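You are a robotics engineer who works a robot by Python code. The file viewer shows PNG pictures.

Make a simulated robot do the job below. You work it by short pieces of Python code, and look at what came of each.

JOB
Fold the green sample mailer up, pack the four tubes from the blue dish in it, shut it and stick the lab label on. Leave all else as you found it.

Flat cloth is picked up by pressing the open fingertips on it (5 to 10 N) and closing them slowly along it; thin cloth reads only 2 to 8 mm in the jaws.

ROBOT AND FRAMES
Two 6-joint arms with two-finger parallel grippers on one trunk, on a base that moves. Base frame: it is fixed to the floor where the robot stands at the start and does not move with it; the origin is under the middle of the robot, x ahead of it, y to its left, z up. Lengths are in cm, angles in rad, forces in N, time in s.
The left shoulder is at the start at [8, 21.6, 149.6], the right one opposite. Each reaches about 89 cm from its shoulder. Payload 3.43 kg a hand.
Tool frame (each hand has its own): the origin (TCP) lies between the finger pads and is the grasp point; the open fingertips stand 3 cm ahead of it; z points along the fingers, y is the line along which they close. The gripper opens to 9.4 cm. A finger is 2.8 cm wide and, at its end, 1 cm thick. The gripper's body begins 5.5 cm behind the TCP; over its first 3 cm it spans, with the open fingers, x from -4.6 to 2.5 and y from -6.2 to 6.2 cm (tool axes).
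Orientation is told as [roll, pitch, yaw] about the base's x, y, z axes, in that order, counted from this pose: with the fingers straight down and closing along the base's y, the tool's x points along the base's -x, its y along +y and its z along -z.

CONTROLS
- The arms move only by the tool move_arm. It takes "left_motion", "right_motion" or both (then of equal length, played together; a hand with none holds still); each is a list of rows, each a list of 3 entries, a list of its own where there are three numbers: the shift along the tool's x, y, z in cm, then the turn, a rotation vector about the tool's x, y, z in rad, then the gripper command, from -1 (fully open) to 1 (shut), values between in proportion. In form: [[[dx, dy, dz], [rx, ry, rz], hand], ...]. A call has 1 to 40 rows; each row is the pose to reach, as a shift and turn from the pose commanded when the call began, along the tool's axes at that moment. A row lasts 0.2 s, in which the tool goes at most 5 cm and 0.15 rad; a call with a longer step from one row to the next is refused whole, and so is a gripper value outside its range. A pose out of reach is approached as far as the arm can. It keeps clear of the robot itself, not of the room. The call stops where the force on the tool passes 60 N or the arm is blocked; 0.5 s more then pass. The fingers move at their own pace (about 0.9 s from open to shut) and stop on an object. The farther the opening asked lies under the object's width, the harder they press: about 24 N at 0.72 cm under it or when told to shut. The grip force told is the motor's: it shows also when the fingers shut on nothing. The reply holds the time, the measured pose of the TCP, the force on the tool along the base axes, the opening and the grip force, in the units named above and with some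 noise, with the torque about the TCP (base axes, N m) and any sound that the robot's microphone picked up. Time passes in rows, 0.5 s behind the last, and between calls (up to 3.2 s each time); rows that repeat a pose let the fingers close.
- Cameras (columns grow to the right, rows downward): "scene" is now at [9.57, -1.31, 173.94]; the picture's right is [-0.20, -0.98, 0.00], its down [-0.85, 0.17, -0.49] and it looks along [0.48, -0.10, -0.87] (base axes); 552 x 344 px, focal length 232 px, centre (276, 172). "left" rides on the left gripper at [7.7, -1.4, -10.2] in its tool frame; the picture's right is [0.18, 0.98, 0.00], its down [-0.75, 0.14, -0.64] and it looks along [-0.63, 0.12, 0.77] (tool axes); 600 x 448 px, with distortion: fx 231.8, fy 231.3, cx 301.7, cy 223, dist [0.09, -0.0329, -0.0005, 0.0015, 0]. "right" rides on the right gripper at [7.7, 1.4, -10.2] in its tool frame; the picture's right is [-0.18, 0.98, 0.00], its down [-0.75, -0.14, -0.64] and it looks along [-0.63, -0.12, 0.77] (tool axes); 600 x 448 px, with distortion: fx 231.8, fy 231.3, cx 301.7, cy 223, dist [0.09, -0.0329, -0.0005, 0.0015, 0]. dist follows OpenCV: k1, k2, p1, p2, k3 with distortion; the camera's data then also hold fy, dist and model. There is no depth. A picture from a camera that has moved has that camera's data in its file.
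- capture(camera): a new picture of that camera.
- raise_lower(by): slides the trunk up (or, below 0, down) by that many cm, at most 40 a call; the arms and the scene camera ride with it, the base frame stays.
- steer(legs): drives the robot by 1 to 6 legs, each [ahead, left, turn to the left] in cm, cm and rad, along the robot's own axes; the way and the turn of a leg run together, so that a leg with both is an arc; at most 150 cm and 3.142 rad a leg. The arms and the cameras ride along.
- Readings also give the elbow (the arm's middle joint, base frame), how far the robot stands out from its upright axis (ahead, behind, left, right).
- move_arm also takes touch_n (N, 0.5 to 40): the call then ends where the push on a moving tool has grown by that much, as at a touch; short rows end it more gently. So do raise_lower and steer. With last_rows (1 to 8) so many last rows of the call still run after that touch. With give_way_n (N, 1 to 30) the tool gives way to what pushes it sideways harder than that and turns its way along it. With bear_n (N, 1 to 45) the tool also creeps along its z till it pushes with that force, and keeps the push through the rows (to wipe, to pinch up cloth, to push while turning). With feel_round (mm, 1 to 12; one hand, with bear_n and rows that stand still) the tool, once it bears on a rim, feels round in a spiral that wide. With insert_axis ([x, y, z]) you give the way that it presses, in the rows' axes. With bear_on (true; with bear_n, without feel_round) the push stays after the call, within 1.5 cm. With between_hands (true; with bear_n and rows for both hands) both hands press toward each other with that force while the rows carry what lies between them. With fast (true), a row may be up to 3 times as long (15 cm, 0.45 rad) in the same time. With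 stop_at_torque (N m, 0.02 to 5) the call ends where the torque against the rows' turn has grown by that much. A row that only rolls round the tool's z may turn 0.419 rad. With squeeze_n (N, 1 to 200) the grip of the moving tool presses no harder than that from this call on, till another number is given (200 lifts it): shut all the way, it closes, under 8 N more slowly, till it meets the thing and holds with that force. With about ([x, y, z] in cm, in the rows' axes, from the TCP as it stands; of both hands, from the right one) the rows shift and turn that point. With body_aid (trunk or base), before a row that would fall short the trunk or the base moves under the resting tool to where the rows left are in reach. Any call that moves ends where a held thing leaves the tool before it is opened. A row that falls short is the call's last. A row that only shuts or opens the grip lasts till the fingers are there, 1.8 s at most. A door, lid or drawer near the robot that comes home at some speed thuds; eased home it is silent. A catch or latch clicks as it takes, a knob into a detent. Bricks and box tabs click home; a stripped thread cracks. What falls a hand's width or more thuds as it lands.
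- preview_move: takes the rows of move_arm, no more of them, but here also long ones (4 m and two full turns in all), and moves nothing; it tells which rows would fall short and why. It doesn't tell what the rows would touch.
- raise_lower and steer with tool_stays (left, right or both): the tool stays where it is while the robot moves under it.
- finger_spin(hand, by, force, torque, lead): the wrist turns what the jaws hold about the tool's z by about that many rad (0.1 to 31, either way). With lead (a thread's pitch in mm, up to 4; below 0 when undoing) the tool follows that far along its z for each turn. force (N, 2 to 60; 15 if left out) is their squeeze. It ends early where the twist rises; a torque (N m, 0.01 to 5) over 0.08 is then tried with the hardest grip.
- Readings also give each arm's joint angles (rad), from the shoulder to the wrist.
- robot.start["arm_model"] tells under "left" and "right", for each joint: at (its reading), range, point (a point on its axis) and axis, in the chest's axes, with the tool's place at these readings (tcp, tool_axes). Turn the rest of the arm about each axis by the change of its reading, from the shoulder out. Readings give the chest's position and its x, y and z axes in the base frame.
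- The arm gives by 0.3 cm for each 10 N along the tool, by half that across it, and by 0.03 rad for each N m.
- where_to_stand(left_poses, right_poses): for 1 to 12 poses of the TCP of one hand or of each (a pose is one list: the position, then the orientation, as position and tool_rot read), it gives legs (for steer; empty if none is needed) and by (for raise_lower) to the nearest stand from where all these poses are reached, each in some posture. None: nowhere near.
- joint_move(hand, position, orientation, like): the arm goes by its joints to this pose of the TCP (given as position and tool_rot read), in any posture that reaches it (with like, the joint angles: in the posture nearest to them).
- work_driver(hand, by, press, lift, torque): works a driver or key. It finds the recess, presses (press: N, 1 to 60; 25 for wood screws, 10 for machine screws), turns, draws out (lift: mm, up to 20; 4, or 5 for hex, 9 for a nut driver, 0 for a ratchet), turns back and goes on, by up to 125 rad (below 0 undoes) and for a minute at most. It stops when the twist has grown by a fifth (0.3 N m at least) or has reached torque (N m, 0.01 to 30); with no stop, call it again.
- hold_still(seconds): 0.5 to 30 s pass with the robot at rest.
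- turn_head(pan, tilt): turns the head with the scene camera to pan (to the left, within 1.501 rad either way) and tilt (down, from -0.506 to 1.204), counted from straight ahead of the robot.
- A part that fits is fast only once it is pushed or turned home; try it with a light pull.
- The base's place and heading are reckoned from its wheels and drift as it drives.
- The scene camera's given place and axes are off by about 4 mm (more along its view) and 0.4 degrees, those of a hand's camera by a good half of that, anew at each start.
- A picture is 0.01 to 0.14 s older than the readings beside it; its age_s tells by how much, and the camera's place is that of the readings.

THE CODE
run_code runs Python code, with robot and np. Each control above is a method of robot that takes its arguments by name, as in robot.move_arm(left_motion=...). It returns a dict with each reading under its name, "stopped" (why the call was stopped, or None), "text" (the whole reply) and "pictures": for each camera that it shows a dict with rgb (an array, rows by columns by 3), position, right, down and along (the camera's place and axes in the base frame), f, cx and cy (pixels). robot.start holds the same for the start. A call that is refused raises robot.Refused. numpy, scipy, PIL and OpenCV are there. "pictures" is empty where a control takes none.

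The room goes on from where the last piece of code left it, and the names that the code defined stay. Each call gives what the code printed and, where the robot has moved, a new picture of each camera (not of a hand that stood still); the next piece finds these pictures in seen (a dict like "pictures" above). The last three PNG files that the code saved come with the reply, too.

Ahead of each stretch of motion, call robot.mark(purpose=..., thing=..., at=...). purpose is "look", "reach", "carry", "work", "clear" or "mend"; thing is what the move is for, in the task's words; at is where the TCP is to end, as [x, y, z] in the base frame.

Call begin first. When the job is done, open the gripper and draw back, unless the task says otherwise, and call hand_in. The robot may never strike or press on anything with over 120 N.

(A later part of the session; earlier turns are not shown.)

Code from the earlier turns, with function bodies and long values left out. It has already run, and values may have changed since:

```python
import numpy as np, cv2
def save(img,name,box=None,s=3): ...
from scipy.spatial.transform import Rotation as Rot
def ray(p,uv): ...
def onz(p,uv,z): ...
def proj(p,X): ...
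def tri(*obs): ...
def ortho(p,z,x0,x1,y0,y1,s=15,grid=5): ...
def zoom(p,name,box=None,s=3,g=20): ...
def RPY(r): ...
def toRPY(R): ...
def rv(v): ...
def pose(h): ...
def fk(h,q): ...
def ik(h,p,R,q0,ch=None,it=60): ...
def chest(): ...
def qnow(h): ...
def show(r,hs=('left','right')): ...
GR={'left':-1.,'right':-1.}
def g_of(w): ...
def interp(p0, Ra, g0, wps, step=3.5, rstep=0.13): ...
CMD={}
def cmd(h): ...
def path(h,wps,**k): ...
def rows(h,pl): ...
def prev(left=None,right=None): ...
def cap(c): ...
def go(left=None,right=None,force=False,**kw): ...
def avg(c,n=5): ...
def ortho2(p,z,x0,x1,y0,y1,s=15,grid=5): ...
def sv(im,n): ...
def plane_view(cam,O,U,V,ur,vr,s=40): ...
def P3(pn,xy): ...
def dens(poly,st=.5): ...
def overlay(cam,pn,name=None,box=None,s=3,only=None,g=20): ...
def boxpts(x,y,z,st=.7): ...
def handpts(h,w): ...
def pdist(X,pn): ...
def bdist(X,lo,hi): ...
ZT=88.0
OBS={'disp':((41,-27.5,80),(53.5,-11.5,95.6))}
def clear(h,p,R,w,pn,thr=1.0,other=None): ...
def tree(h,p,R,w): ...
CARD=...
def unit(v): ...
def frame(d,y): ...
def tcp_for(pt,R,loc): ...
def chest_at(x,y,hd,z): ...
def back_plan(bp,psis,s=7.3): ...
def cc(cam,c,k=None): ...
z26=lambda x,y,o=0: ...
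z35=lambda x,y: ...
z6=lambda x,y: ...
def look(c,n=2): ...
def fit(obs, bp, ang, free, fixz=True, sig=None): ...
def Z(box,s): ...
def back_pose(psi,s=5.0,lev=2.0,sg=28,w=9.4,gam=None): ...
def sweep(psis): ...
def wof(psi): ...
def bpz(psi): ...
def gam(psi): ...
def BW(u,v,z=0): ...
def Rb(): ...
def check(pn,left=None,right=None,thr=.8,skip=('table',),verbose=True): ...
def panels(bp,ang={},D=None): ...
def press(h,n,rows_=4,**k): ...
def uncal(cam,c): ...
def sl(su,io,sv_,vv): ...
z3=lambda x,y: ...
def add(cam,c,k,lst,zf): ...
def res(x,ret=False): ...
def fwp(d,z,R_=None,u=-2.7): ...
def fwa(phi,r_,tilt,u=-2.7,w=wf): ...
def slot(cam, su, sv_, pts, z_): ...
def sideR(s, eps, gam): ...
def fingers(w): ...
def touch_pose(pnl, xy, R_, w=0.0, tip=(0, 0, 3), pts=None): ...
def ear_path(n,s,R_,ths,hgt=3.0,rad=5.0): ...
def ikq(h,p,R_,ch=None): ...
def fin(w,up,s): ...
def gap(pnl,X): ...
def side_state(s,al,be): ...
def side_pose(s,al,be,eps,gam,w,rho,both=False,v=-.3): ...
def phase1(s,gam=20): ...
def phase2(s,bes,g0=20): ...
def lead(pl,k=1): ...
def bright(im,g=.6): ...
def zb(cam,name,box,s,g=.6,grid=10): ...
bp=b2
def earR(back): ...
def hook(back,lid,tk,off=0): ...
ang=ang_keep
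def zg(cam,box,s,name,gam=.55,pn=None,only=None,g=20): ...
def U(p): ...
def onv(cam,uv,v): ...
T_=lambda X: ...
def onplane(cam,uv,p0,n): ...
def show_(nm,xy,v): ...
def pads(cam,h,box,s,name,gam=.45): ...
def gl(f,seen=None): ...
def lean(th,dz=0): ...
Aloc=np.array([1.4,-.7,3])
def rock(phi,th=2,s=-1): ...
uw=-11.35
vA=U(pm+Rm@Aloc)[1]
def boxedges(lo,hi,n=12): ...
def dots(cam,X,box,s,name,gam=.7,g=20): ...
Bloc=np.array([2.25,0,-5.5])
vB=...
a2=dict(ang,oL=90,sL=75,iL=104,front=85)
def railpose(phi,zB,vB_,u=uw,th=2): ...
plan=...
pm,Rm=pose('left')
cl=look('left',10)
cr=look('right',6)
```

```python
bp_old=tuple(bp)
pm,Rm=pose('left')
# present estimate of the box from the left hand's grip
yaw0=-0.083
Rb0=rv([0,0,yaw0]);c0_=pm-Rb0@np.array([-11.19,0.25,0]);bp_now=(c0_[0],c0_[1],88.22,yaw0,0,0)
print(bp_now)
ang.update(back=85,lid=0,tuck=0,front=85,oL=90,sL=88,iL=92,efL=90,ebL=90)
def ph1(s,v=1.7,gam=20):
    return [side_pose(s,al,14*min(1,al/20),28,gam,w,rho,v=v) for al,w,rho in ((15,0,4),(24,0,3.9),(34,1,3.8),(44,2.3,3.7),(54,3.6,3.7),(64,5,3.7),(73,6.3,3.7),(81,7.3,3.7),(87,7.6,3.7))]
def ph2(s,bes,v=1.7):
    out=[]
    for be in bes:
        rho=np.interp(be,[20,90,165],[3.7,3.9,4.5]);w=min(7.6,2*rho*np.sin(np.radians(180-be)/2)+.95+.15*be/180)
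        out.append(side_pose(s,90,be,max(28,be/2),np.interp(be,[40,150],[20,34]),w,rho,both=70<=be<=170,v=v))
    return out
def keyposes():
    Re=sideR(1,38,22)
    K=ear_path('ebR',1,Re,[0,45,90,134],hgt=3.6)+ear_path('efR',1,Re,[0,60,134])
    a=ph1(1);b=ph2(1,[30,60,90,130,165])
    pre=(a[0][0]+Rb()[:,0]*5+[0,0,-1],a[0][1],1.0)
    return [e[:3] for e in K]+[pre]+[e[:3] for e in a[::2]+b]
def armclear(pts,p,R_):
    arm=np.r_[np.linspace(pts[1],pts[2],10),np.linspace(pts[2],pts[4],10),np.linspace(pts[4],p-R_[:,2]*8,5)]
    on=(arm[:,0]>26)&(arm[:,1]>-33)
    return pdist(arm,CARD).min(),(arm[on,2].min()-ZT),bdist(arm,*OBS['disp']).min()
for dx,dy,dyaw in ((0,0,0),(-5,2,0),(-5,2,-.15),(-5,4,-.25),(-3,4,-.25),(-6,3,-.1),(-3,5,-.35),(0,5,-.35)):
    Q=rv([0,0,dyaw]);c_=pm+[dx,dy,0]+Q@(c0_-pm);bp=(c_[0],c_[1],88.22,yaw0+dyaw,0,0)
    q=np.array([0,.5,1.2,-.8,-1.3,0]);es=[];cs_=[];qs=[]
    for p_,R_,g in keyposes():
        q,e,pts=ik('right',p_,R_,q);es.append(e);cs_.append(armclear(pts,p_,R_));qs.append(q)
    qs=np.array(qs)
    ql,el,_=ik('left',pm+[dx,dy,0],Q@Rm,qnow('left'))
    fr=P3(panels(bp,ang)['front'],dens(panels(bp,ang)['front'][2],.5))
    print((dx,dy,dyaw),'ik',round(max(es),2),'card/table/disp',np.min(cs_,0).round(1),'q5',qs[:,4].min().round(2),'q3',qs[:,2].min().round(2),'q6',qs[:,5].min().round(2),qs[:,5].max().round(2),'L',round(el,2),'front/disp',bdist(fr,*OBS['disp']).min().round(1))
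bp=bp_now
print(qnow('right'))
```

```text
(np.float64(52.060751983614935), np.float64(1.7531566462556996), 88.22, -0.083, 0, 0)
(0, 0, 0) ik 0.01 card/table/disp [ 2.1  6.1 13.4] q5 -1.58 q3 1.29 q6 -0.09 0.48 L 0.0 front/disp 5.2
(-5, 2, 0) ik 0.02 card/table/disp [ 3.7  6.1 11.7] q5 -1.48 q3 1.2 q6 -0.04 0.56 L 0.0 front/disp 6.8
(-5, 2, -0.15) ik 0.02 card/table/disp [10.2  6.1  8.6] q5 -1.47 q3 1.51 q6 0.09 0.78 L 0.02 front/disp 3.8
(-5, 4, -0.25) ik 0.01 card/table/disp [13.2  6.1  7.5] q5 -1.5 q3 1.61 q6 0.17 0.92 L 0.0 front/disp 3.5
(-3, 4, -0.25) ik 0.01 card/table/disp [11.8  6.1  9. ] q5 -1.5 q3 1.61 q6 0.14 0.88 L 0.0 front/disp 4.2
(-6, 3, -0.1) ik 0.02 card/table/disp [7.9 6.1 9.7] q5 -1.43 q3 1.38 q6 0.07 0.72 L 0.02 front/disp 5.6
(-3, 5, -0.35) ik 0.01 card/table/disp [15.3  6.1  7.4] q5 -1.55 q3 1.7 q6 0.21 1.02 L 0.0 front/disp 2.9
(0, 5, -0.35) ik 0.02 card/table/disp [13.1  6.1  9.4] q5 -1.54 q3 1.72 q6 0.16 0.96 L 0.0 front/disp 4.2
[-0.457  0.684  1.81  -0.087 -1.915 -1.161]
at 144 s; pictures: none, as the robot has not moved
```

```python
dx,dy,dyaw=-4,3,-.17
def boxmoved(t):
    Q=rv([0,0,dyaw*t]);d=np.array([dx,dy,0.])*t;c_=pm+d+Q@(c0_-pm)
    return (c_[0],c_[1],88.22,yaw0+dyaw*t,0,0),(pm+d+[0,0,.08],Q@Rm,1.0)
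bp=boxmoved(1)[0];print(bp)
Re=sideR(1,38,22)
eb=ear_path('ebR',1,Re,[0],hgt=3.6)[0]
pre=eb[0]-Re[:,2]*5+Rb()[:,1]*2.0
pr,Rr=pose('right')
def slerp(Ra,Rb_,t): return Ra@rv(Rot.from_matrix(Ra.T@Rb_).as_rotvec()*t)
print('turn',np.linalg.norm(Rot.from_matrix(Rr.T@Re).as_rotvec()),pre.round(1))
wps=[(pr+[.4,2.8,1.3],Rr,GR['right']),(pr+[2,4,4.8],slerp(Rr,Re,.05),GR['right']),(np.array([65,6,118.]),slerp(Rr,Re,.3),0),(np.array([73,6,109.]),slerp(Rr,Re,.65),.7),(pre,Re,1.0)]
rr=path('right',wps)
ll=[(*cmd('left'),1.0)]*0
pc,Rc=cmd('left');l0=boxmoved(0)[1]
ts=[0,0,0,.08,.25,.5,.75,.92,1]
ll=[((pc+l0[0])/2,slerp(Rc,l0[1],.5),1.0)]+[boxmoved(t)[1] for t in ts[1:]]
pns=[panels(boxmoved(ts[min(i,len(ts)-1)])[0],ang) for i in range(len(rr))]
check(pns,right=rr,thr=1.0)
check({},left=[(a,b,g_of(1.4)) for a,b,g in ll[1:]],thr=.3)
prev(ll,rr)
```

```text
(np.float64(47.70119847622891), np.float64(2.8869943500407573), 88.22, -0.253, 0, 0)
turn 2.1752339471761486 [71.5  6.4 96. ]
0 right [ 56.1   6.9 116. ] ['f-/tuck 0.0']
5 right [ 62.1   6.8 118.6] ['IK 0.1']
6 right [ 63.5   6.4 118.3] ['IK 0.5']
7 right [ 65.   6. 118.] ['IK 0.8']
n 20 {'right': array([ 0.09,  0.3 ,  1.6 ,  0.76, -1.3 ,  0.37])}
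0 left [40.9  2.9 91.9] ['cam/disp 0.0']
1 left [40.9  2.9 91.9] ['cam/disp 0.0']
2 left [40.6  3.2 91.9] ['cam/disp 0.0']
3 left [39.9  3.7 91.9] ['cam/disp 0.0']
4 left [38.9  4.4 91.9] ['cam/disp 0.8']
n 8 {'left': array([ 0.05,  0.26,  1.69,  0.14, -1.36, -0.27])}
20 rows: right hand would fall short: row 7, 8 (row 7: joint 5 at its end (1 is at the shoulder); short by 0.9 cm and 0.052 rad; another posture of the arm reaches the last pose; with body_aid the robot looks for a place from which the rows are in reach)
at 144 s; pictures: scene
```

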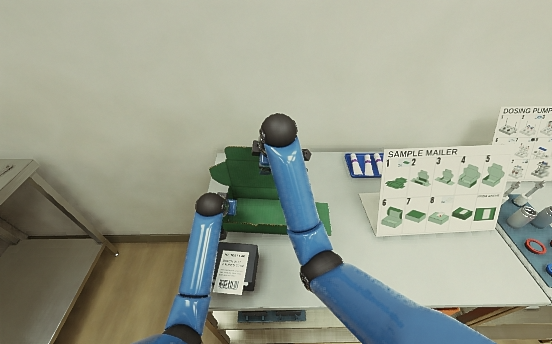

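```python
tx=lambda a:rv([a,0,0])
wps=[(pr+[.4,2.8,1.3],Rr,GR['right']),(pr+[2,4,4.8],tx(.06)@slerp(Rr,Re,.05),GR['right']),(np.array([65,7,117.5]),tx(.2)@slerp(Rr,Re,.3),0),(np.array([72,6.5,108.]),tx(.15)@slerp(Rr,Re,.65),.7),(pre,Re,1.0)]
rr=path('right',wps,rstep=.14)
pns=[panels(boxmoved(ts[min(i,len(ts)-1)])[0],ang) for i in range(len(rr))]
check(pns,right=rr,thr=1.0)
robot.mark(purpose="reach",thing="green sample mailer (right back ear; left hand shifts the box clear of the card)",at=np.round(pre,1).tolist())
r=go(ll,rr)
cs=look('scene',4);cl=look('left',4);cr=look('right',4)
pn=panels(bp,ang)
overlay(cs,pn,'a.png',box=(185,120,345,260),s=7);overlay(cr,pn,'b.png',s=2);overlay(cl,pn,'c.png',s=2)
```

```text
0 right [ 56.1   6.9 116. ] ['f-/tuck 0.0']
n 19 {'right': array([ 0.09,  0.3 ,  1.6 ,  0.76, -1.3 ,  0.37])}
t 148.3 stopped None base [57.88, -57.09, 1.557] chest [57.79, -57.24, 134.3]
left [36.82, 5.84, 92.02] [0.02, -0.602, 1.329] F [0.6, -0.2, 4.2] T [-0.4, -0.25, 0.03] w 1.33 g 23.9 q [0.056, 0.255, 0.0, 1.707, 0.143, -1.377, -0.262]
right [71.34, 6.6, 95.79] [0.941, -0.227, 1.007] F [-0.2, 0.4, 0.0] T [0.04, 0.03, -0.02] w 0.0 g 18.9 q [0.086, 0.295, 0.0, 1.609, 0.759, -1.302, 0.375]
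>> left joints allow a turn about the tool's z of: [2.618, -3.142]
>> right joints allow a turn about the tool's z of: [2.618, -3.316]
at 148 s; pictures: scene, right, left, a.png, b.png, c.png
```

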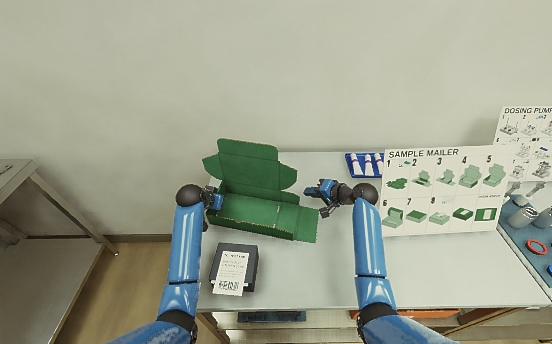

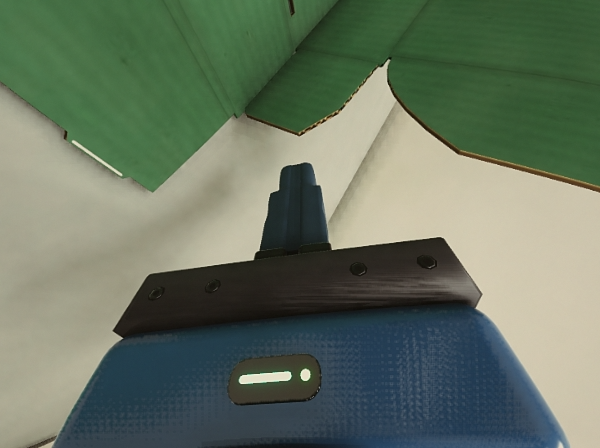

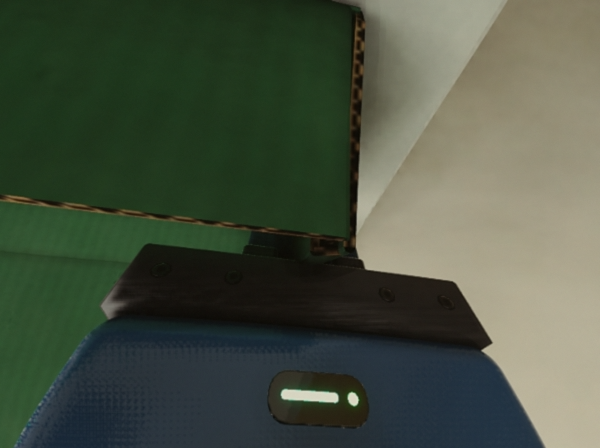

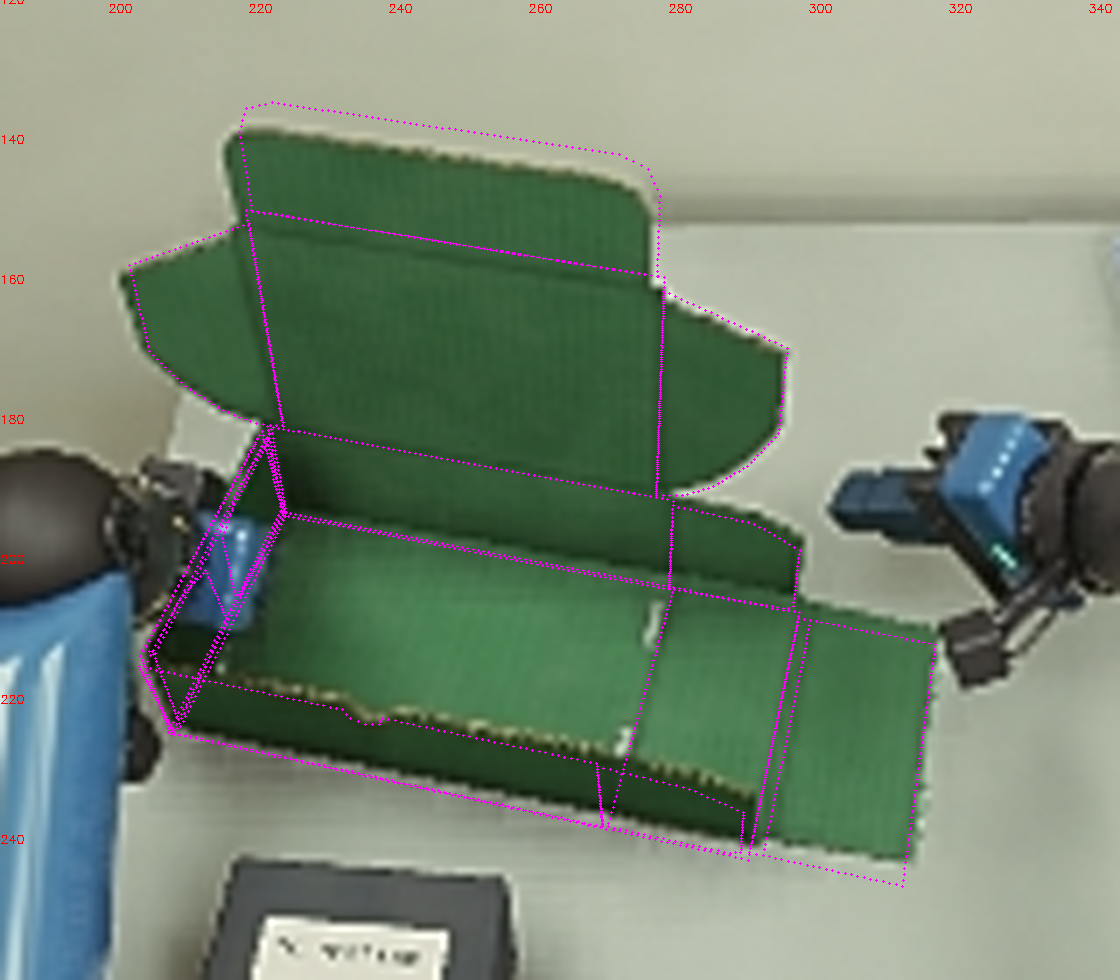

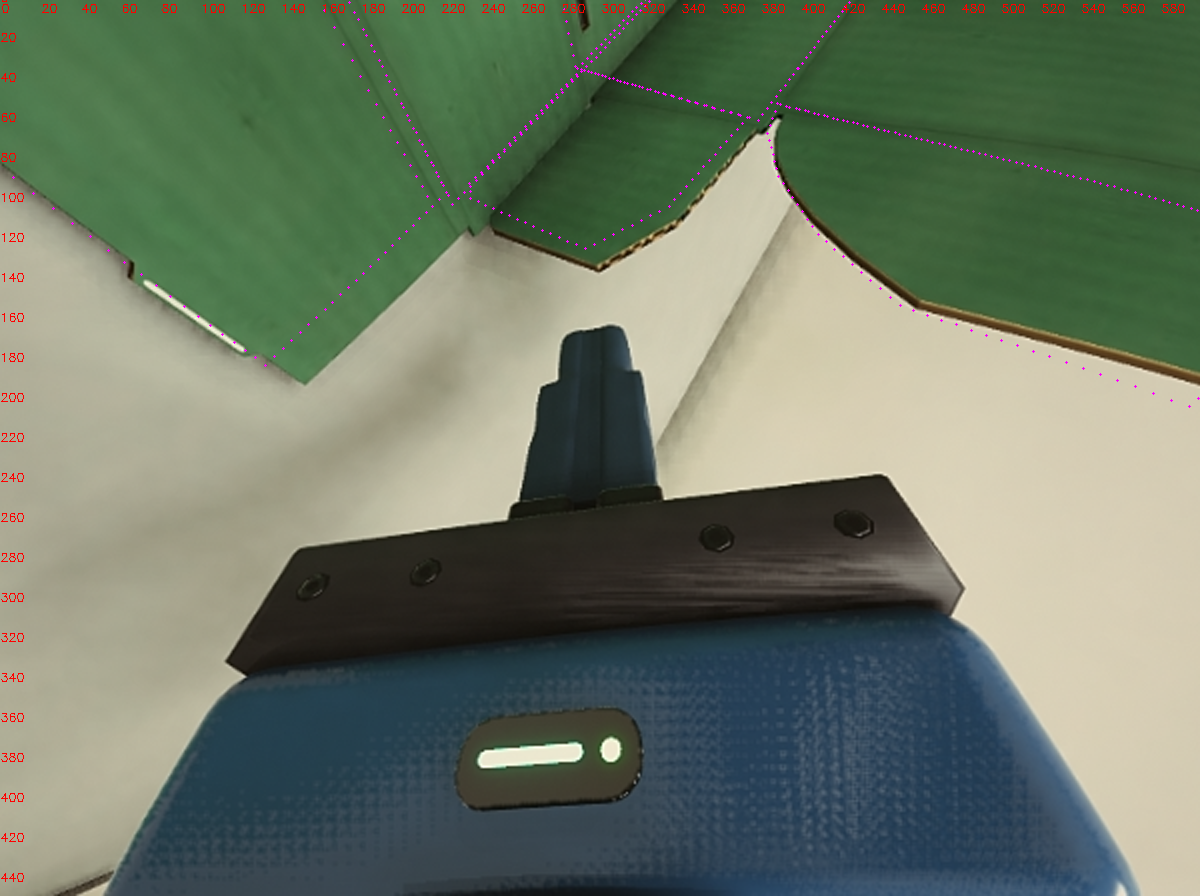

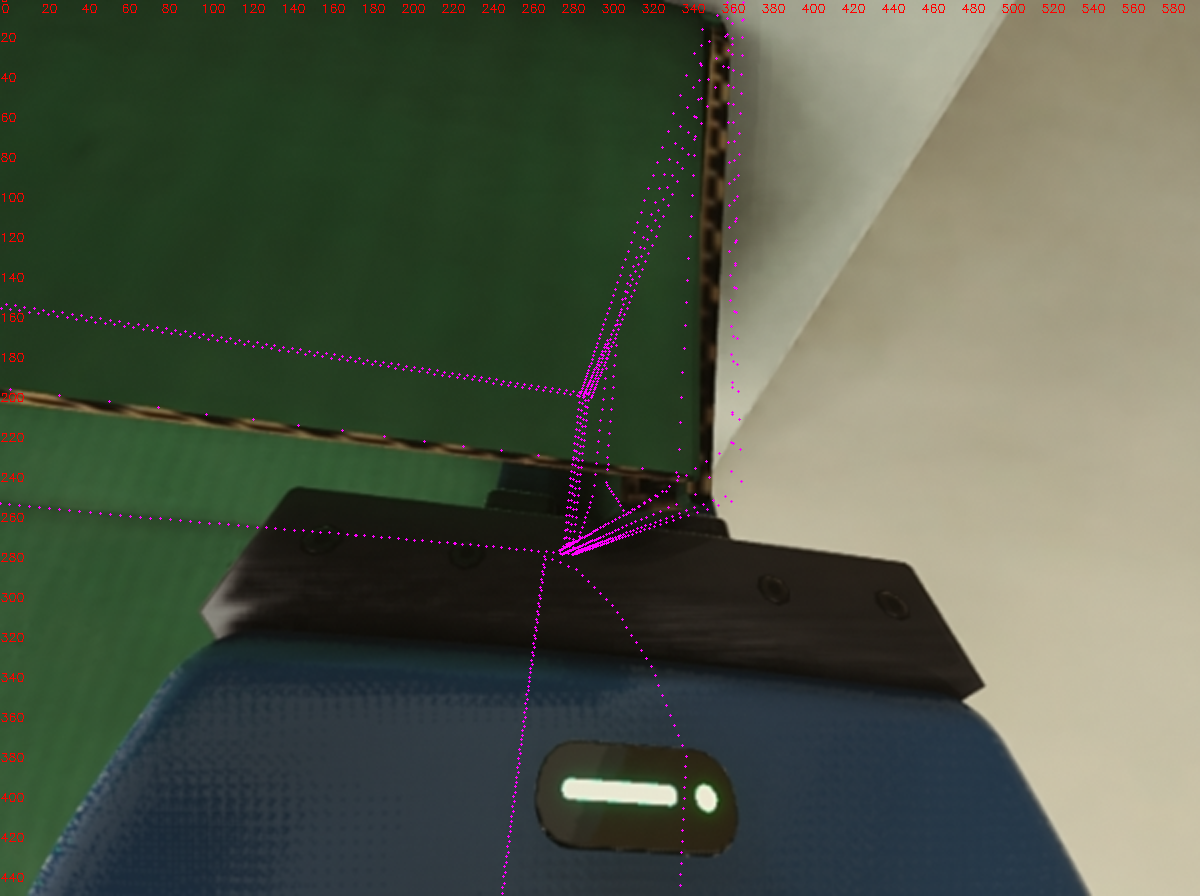

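```python
zs=Z((185,120,345,260),7);z2=Z((0,0,600,448),2)
obs=[(cr,'iR',(-7.03,6.7),z2(305,384)),(cr,'oR',(-7.43,6.98),z2(472,235)),(cr,'ebR',(-.6,6.83),z2(492,229)),(cr,'ebR',(-5.05,6.83),z2(598,266)),(cr,'ebR',(-6.35,4.33),z2(680,218)),(cr,'ebR',(-6.6,0),z2(757,131)),(cr,'dR',(-6.2,6.03),z2(917,301)),
(cs,'iR',(7.03,6.7),zs(913,862)),(cs,'iR',(-7.03,6.7),zs(938,637)),(cs,'dR',(-11.7,6.03),zs(786,350)),(cs,'dL',(11.7,6.03),zs(121,272)),(cs,'lid',(10.38,14.5),zs(664,289)),(cs,'efR',(5.05,6.83),zs(756,797)),(cs,'front',(0,5.85),zs(368,720)),(cs,'front',(11.28,0,-.24),zs(178,731))]
b1,a1=fit(obs,bp,ang,['x','y','yaw','back','lid','front','dR','dL','ebR','efR','oR'])
pn=panels(b1,a1)
overlay(cs,pn,'a.png',box=(185,120,345,260),s=7);overlay(cr,pn,'b.png',s=2)
print(U(pose('left')[0]))
```

```text
fit [47.87   3.721 88.22  -0.221  0.     0.   ] {'back': 90.8, 'lid': -3.2, 'dR': 5.1, 'dL': 17.4, 'front': 79.3, 'efL': 90.0, 'ebL': 90.0, 'tuck': 0.0, 'oL': 90.0, 'sL': 88.0, 'iL': 92.0, 'ebR': 0.6, 'efR': -0.1, 'oR': -2.8} res [0.6 0.5 0.2 0.7 2.4 3.2 5.5 0.6 1.6 0.8 0.4 1.5 0.6 0.7 0.3]
[-11.274   0.135   3.8  ]
at 148 s; pictures: a.png, b.png
```

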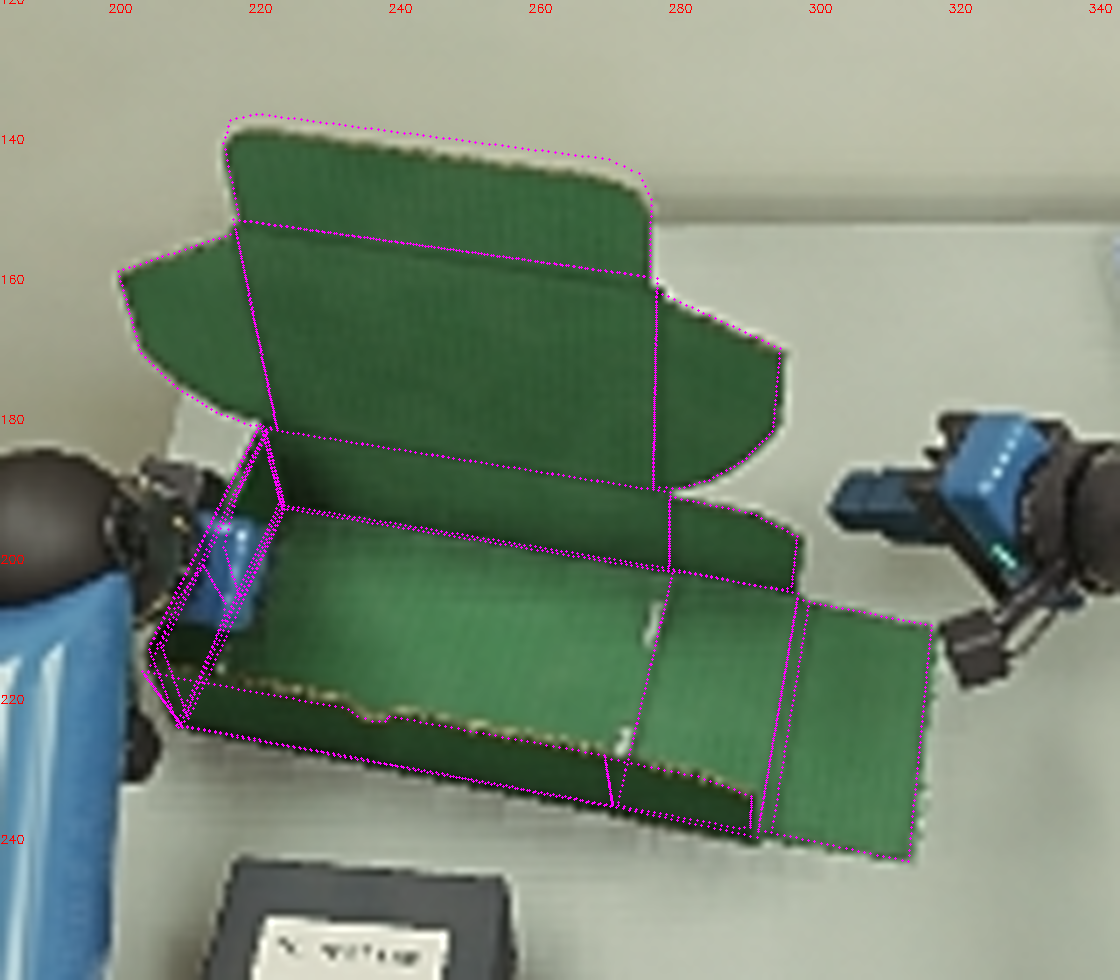

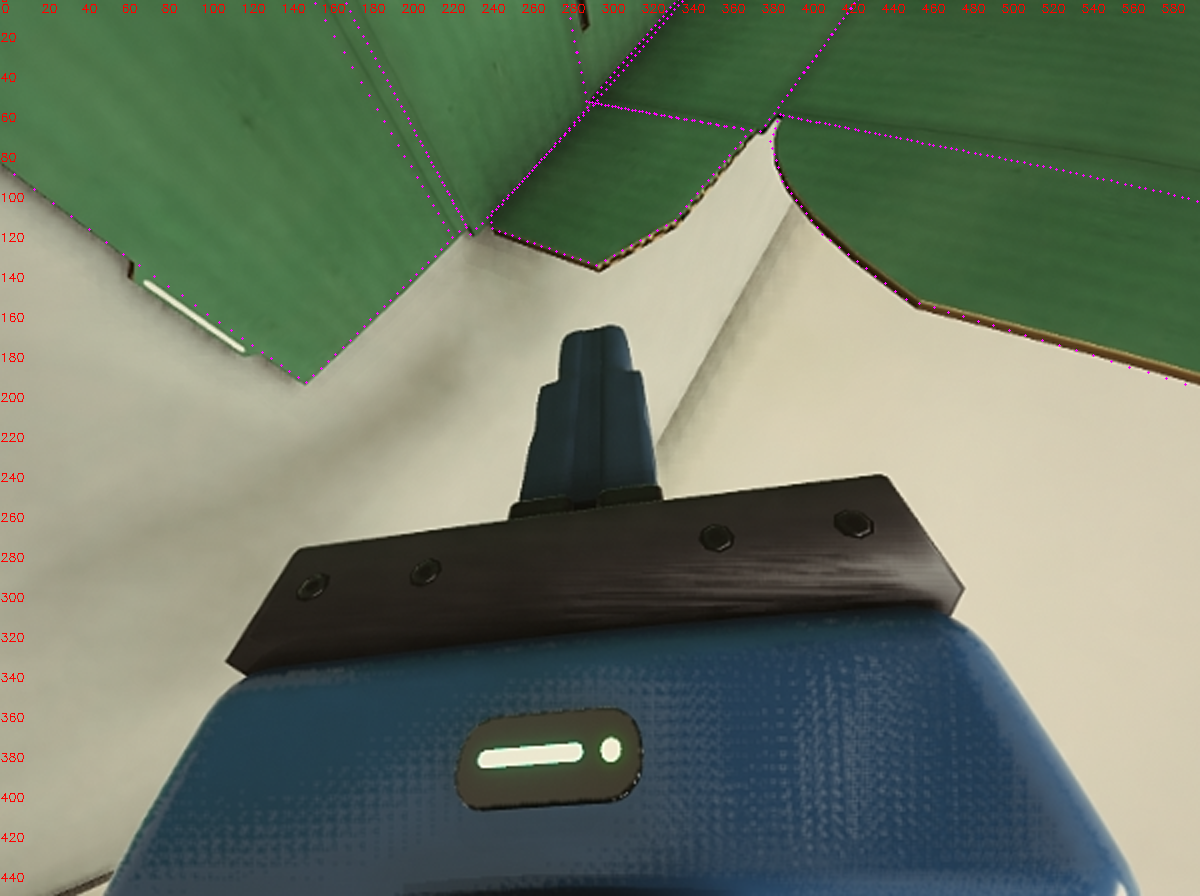

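```python
obs2=obs+[(cr,'oR',(-7.43,0),z2(592,100)),(cr,'lid',(10.38,0),z2(781,116)),(cs,'base',(-10.7,7.31),zs(286,510)),(cs,'lid',(-10.38,14.5),zs(237,229)),(cs,'tuck',(0,6.39),zs(440,151))]
b1,a1=fit(obs2[:-1],bp,ang,['x','y','z','yaw','rx','ry','back','lid','front','dR','dL','ebR','efR','oR','iR'])
pn=panels(b1,a1)
for nm,l in (('base',(-11.5,-7.4)),('base',(-11.5,7.4)),('base',(11.5,-7.4)),('base',(11.5,7.4)),('iR',(7,6.7)),('iR',(-7,6.7))): print(nm,l,P3(pn[nm],l).round(2))
overlay(cs,pn,'a.png',box=(185,120,345,260),s=7);overlay(cr,pn,'b.png',s=2)
```

```text
fit [47.937  3.324 88.752 -0.212 -0.016  0.011] {'back': 90.4, 'lid': 0.6, 'dR': 4.5, 'dL': 13.8, 'front': 78.4, 'efL': 90.0, 'ebL': 90.0, 'tuck': 0.0, 'oL': 90.0, 'sL': 88.0, 'iL': 92.0, 'ebR': 1.2, 'efR': -0.2, 'oR': -2.1, 'iR': -0.8} res [0.5 0.8 1.9 0.4 1.8 0.1 0.2 0.1 1.5 0.6 0.8 0.5 0.2 0.9 0.1 2.4 1.  0.4
 1. ]
base (-11.5, -7.4) [35.14 -1.49 89.  ]
base (-11.5, 7.4) [38.25 12.98 88.76]
base (11.5, -7.4) [57.62 -6.33 88.75]
base (11.5, 7.4) [60.74  8.13 88.51]
iR (7, 6.7) [71.72 -8.98 87.96]
iR (-7, 6.7) [74.67  4.71 87.74]
at 148 s; pictures: a.png, b.png
```

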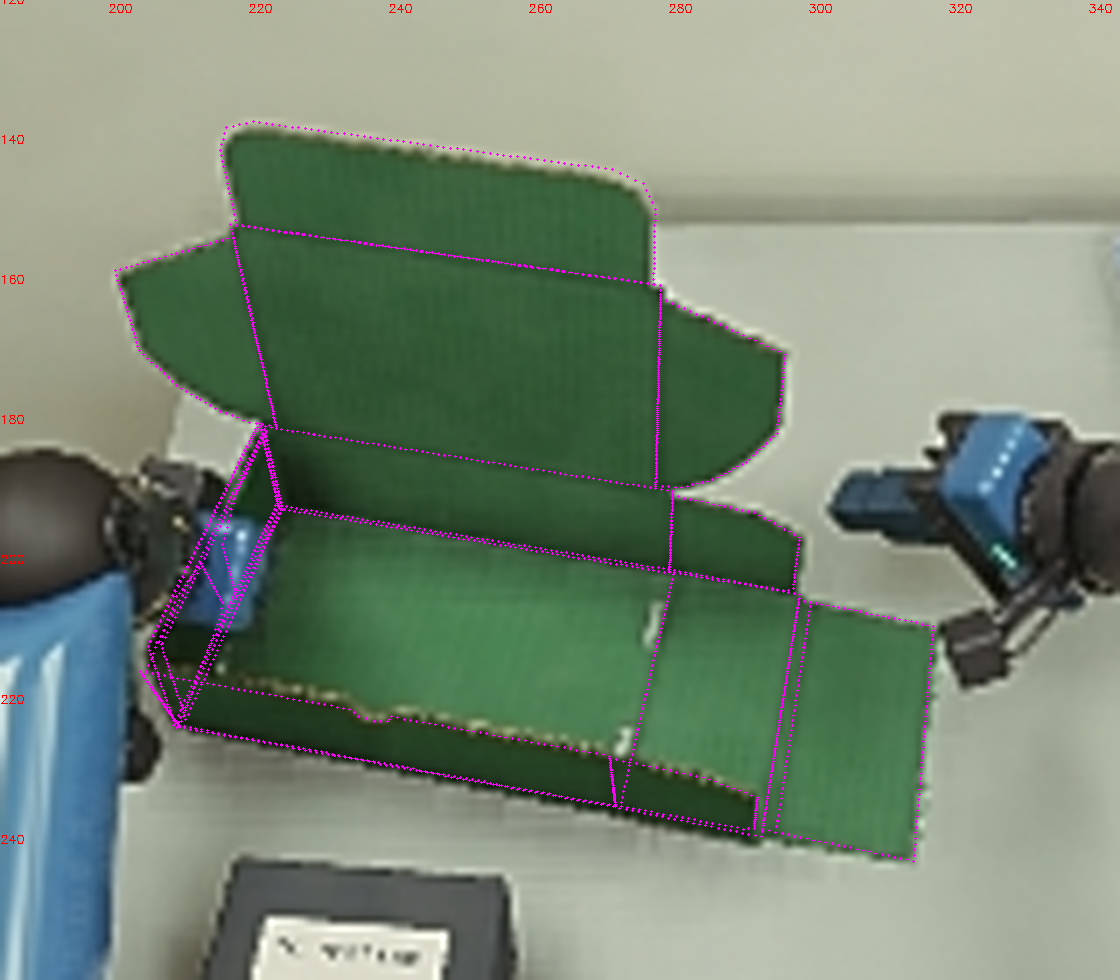

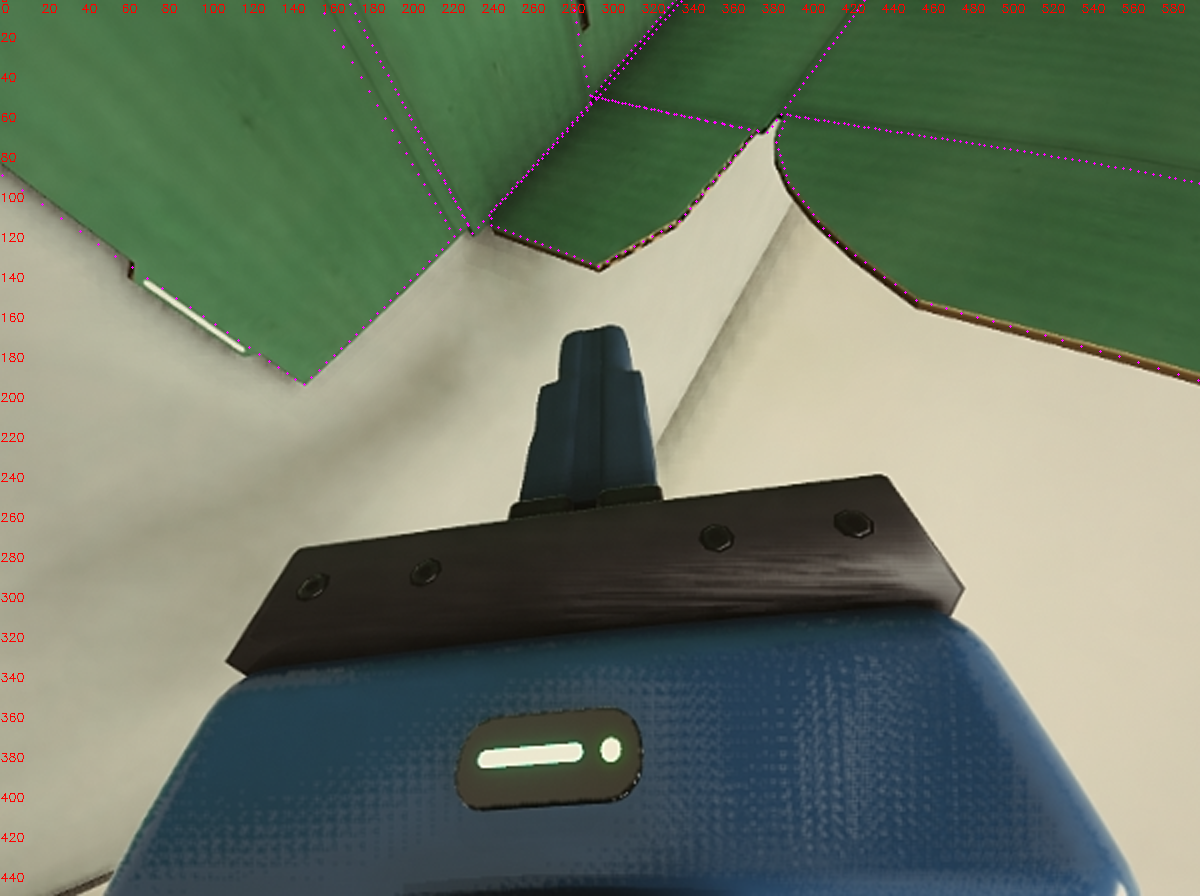

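```python
bp=(47.9,3.5,88.4,-.216,0,0);ang.update(back=90,lid=0,front=82,dR=5,dL=16,ebR=0,efR=0)
Re=sideR(1,38,22)
EB=ear_path('ebR',1,Re,[0,14,30,46,62,78,94,108,120,130,136],hgt=3.5)
EF=ear_path('efR',1,Re,[0,14,30,46,62,78,94,108,120,130,136],hgt=3.1)
tipw=lambda u,v,z,R_:BW(u,v,z)-R_[:,2]*3
r1=path('right',[(EB[0][0]+Rb()[:,1]*1.2-Re[:,2]*1.5,Re,1.0,2)])+[e[:3] for e in EB]
r2=interp(EB[-1][0],Re,1.0,[(EB[-1][0]-Re[:,2]*7.5+[0,0,.7],Re,1.0),(tipw(18,-6.5,8.7,Re),Re,1.0),(EF[0][0]-Rb()[:,1]*1.4-Re[:,2]*2.5+[0,0,1],Re,1.0)])
pnA=[panels(bp,ang)]*2+[e[3] for e in EB]+[panels(bp,dict(ang,ebR=120))]+[panels(bp,dict(ang,ebR=92))]*(len(r2)-1)
check(pnA,right=r1+r2,thr=.7)
prev(None,r1+r2)
```

```text
2 right [67.8  8.1 93.5] ['f+/ebR 0.2', 'f-/ebR 0.2']
3 right [67.8  6.4 93.5] ['f+/ebR 0.3', 'f-/ebR 0.4']
4 right [67.3  4.7 93.5] ['f+/ebR 0.2', 'f-/ebR 0.5']
5 right [66.5  3.4 93.5] ['f+/ebR 0.2', 'f-/ebR 0.7']
6 right [65.3  2.4 93.5] ['f+/ebR 0.2']
7 right [63.8  1.8 93.5] ['f+/ebR 0.2']
8 right [62.   1.7 93.5] ['f+/ebR 0.2']
9 right [60.5  2.1 93.5] ['f+/ebR 0.2']
10 right [59.7  2.4 93.5] ['f+/ebR 0.2']
11 right [59.1  2.8 93.5] ['f+/ebR 0.2']
12 right [58.8  3.1 93.5] ['f+/ebR 0.2', 'f-/ebR 0.7']
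n 21 {'right': array([-0.07, -0.25,  2.21,  0.68, -1.27,  0.5 ])}
21 rows: every row is in reach
at 148 s; pictures: scene
```

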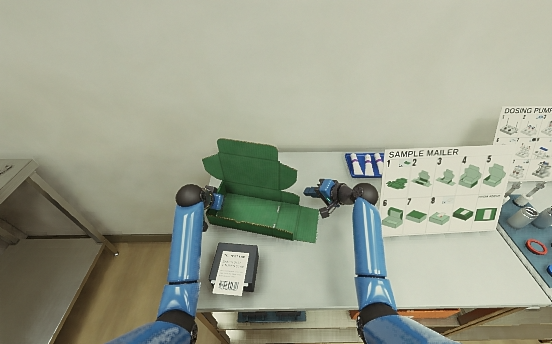

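```python
robot.mark(purpose="work",thing="green sample mailer (right back ear folded in)",at=np.round(EB[-1][0],1).tolist())
r=go(None,r1+[r1[-1]]+r2)
cs=look('scene',4);cr=look('right',4)
pn=panels(bp,dict(ang,ebR=90))
overlay(cs,pn,'a.png',box=(185,120,345,260),s=7);overlay(cr,pn,'b.png',s=2)
```

```text
t 153.3 stopped None base [57.88, -57.09, 1.559] chest [57.77, -57.19, 134.3]
right [65.05, -13.25, 95.34] [0.938, -0.241, 1.049] F [0.2, -0.2, -0.7] T [0.02, 0.03, -0.02] w 0.0 g 18.9 q [-0.066, -0.244, 0.0, 2.213, 0.681, -1.276, 0.49]
>> right joints allow a turn about the tool's z of: [2.443, -3.491]
at 153 s; pictures: scene, right, a.png, b.png
```

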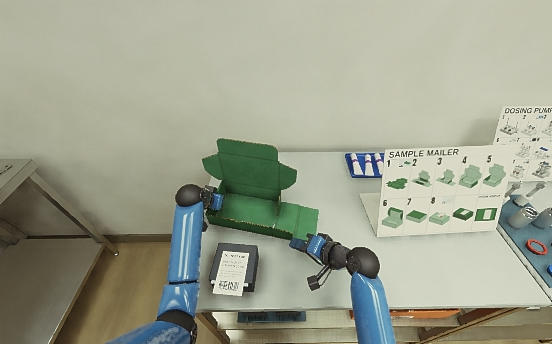

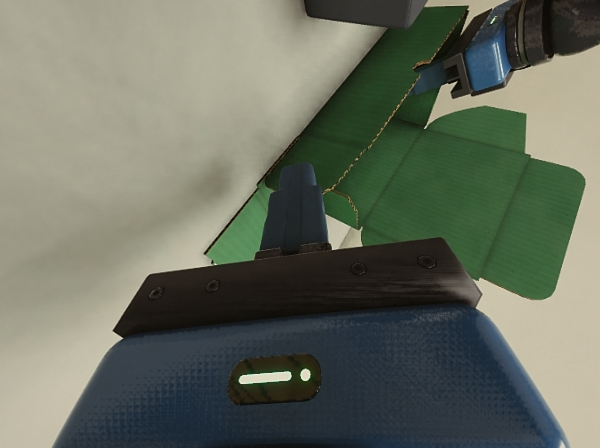

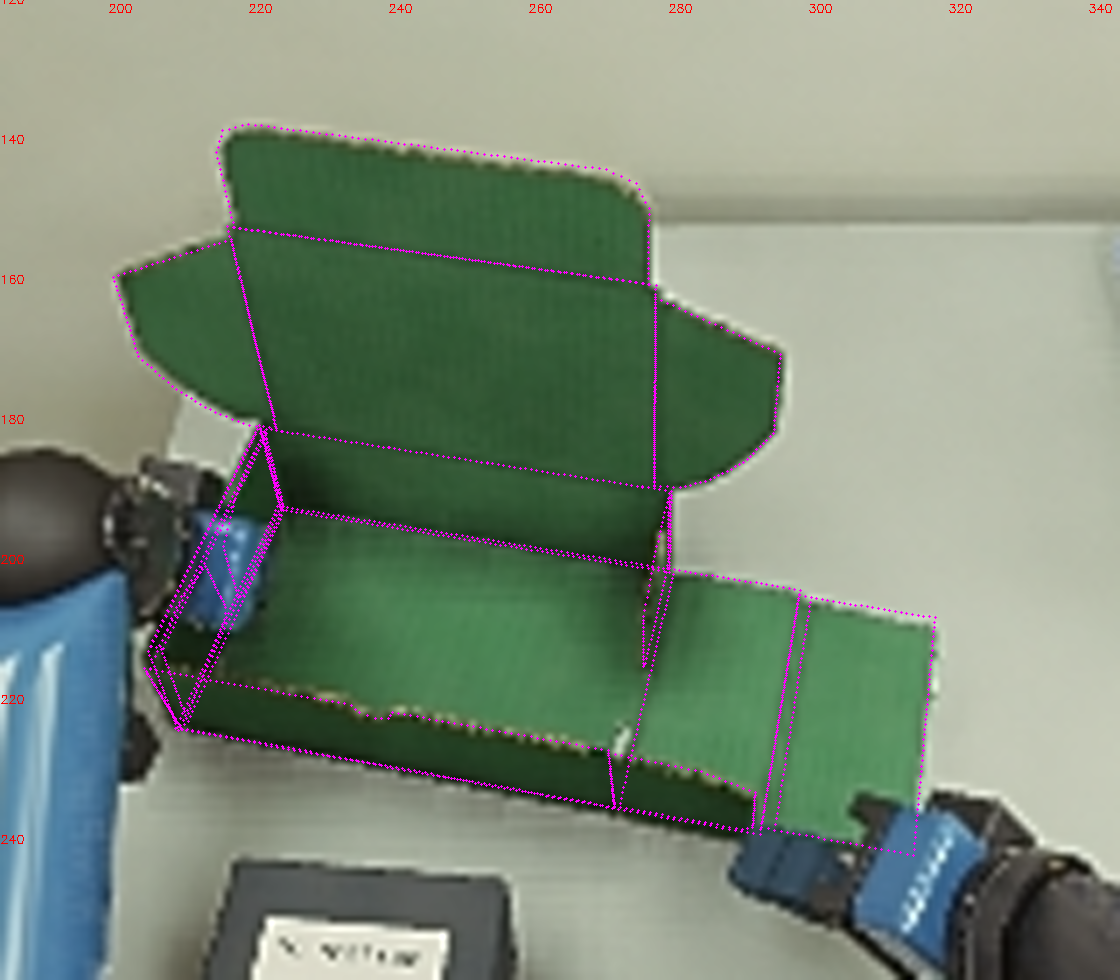

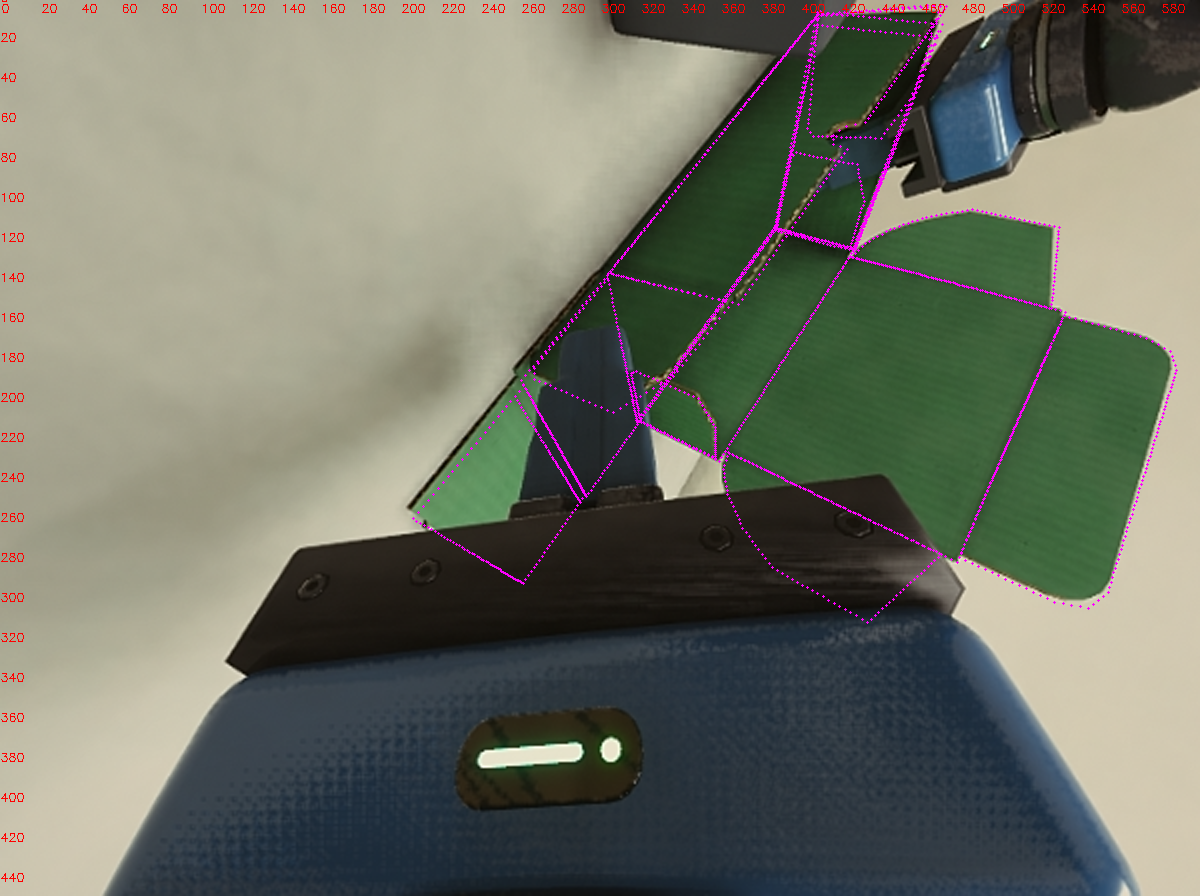

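```python
ang['ebR']=90
EF=ear_path('efR',1,Re,[0,14,30,46,62,78,94,108,120,130,136],hgt=3.1)
r1=path('right',[(EF[0][0]-Rb()[:,1]*.5,Re,1.0,2)])+[e[:3] for e in EF[1:]];r1+=[r1[-1]]
Rf=sideR(1,28,20)
def lowest(R_,w=0): return (fingers(w)@R_.T)[:,2].min()
zt=88.0+.55-lowest(Rf)
def flat_tip(u,v=1.7,dz=0):
    q=tipw(u,v,0,Rf);q[2]=zt+dz;return q
r2=interp(EF[-1][0],Re,1.0,[(EF[-1][0]-Re[:,2]*7.5+[0,0,.7],Re,1.0),(tipw(24,-1,8,Rf),slerp(Re,Rf,.7),1.0),(flat_tip(29,1.7,2.5),Rf,1.0),(flat_tip(28.3),Rf,1.0)])
pl0,Rl0=pose('left');CMD.pop('left',None)
def tilted(deg):
    Q=rv(-Rb()[:,1]*np.radians(deg));o=BW(-11.64,0,-.24);return o+Q@(pl0-o),Q@Rl0,1.0
def tiltbp(deg):
    Q=rv(-Rb()[:,1]*np.radians(deg));o=BW(-11.64,0,-.24);c_=o+Q@(BW(0,0)-o);return (*c_,bp[3],0,-np.radians(deg))
n=len(r1)+len(r2);tl=[0]*(n-4)+[1,2.6,4.2,5]
ll=[tilted(t) for t in tl]
pnA=[panels(bp,ang)]*2+[e[3] for e in EF[1:]]+[EF[-1][3]]+[panels(bp,dict(ang,efR=120))]+[panels(tiltbp(t),dict(ang,efR=92)) for t in tl[len(r1)+1:]]
check(pnA,right=r1+r2,thr=.5)
print(U(ll[-1][0]),U(pl0))
prev(ll,r1+r2)
```

```text
2 right [64.2 -9.6 93. ] ['f+/efR 0.2', 'f-/efR 0.5']
3 right [64.3 -8.1 93.2] ['f+/efR 0.2']
4 right [64.  -6.5 93.4] ['f+/efR 0.2']
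5 right [63.1 -5.  93.6] ['f+/efR 0.2']
6 right [62.  -4.  93.7] ['f+/efR 0.2']
7 right [61.1 -3.4 93.8] ['f+/efR 0.2']
8 right [60.1 -3.1 93.8] ['f+/efR 0.2']
9 right [59.2 -3.  93.8] ['f+/efR 0.2']
10 right [58.3 -3.  93.7] ['f+/efR 0.2']
11 right [57.8 -3.1 93.7] ['f+/efR 0.2']
12 right [57.8 -3.1 93.7] ['f+/efR 0.2']
13 right [59.4 -4.4 95.4] ['f+/efR 0.1']
22 right [78.8 -2.6 93.5] ['body/card 1.9']
23 right [78.1 -2.4 91. ] ['body/table -0.5', 'body/card 1.4']
n 24 {'right': array([ 0.35,  0.1 ,  1.63,  1.08, -1.42,  0.08])}
[-11.632  -0.114   3.595] [-11.298  -0.114   3.58 ]
24 rows: every row is in reach
at 153 s; pictures: scene
```

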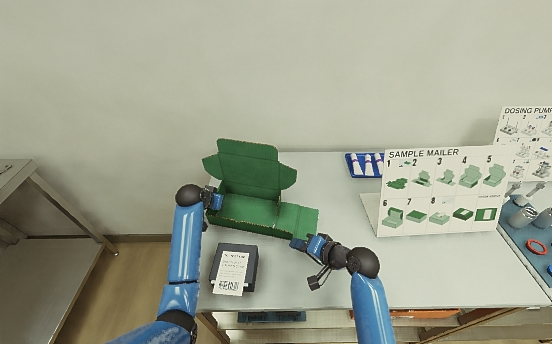

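```python
Rf=sideR(1,28,31)
zt=88.0+1.6-lowest(Rf)
r2=interp(EF[-1][0],Re,1.0,[(EF[-1][0]-Re[:,2]*7.5+Rb()@[.4,-.8,.7],Re,1.0),(tipw(24,-1,8,Rf),slerp(Re,Rf,.7),1.0),(flat_tip(28.7,1.2,2.2),Rf,1.0),(flat_tip(28.0,1.2),Rf,1.0)])
n=len(r1)+len(r2);tl=[0]*(n-4)+[1,3,5.8,7.5]
ll=[tilted(t) for t in tl]
pnA=[panels(bp,ang)]*2+[e[3] for e in EF[1:]]+[EF[-1][3]]+[panels(bp,dict(ang,efR=120))]+[panels(tiltbp(t),dict(ang,efR=92)) for t in tl[len(r1)+1:]]
check(pnA[13:],right=(r1+r2)[13:],thr=.5)
print(P3(pnA[-1]['iR'],(0,6.7,-.24)), (fingers(0)@Rf.T+r2[-1][0])[:,2].min(), r2[-1][0]+Rf@[0,1,3])
prev(ll,r1+r2)
```

```text
0 right [59.4 -4.7 95.4] ['f+/efR 0.1']
9 right [77.4 -3.3 92. ] ['body/table 0.2']
n 10 {'right': array([ 0.31, -0.03,  1.79,  1.04, -1.21,  0.12])}
[72.846 -1.974 93.055] 89.6 [75.048 -1.228 91.704]
23 rows: every row is in reach
at 153 s; pictures: scene
```

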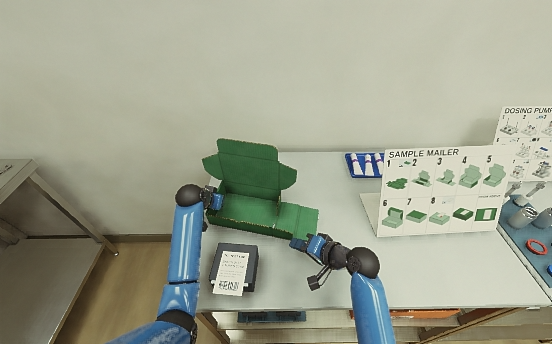

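```python
zt=88.0+1.85-lowest(Rf)
r2=interp(EF[-1][0],Re,1.0,[(EF[-1][0]-Re[:,2]*7.5+Rb()@[.4,-.8,.7],Re,1.0),(tipw(24,-1,8,Rf),slerp(Re,Rf,.7),1.0),(flat_tip(28.7,1.2,2.2),Rf,1.0),(flat_tip(28.0,1.2),Rf,1.0)])
n=len(r1)+len(r2);tl=[0]*(n-4)+[1,3.2,6.3,8.5]
ll=[tilted(t) for t in tl]
robot.mark(purpose="work",thing="green sample mailer (right front ear folded in, then to the right flap)",at=np.round(r2[-1][0],1).tolist())
r=go(ll,r1+r2)
cs=look('scene',4);cr=look('right',4)
ang['efR']=90
pn=panels(tiltbp(8.5),ang)
overlay(cs,pn,'a.png',box=(175,110,345,260),s=6.5);overlay(cr,pn,'b.png',s=2)
```

```text
t 158.4 stopped None base [57.88, -57.09, 1.559] chest [57.81, -57.25, 134.3]
left [36.27, 6.01, 92.01] [-0.145, -0.604, 1.42] F [-0.8, 0.9, 4.6] T [-0.31, 0.19, 0.0] w 1.33 g 24.0 q [0.12, 0.276, 0.0, 1.677, 0.29, -1.403, -0.269]
right [77.48, -3.39, 92.09] [1.145, -0.238, 0.871] F [-0.3, -0.4, -0.2] T [0.0, -0.01, 0.02] w 0.0 g 19.1 q [0.311, -0.028, 0.0, 1.792, 1.04, -1.227, 0.131]
>> left joints allow a turn about the tool's z of: [2.618, -3.142]
>> right joints allow a turn about the tool's z of: [2.793, -3.142]
at 158 s; pictures: scene, right, left, a.png, b.png
```

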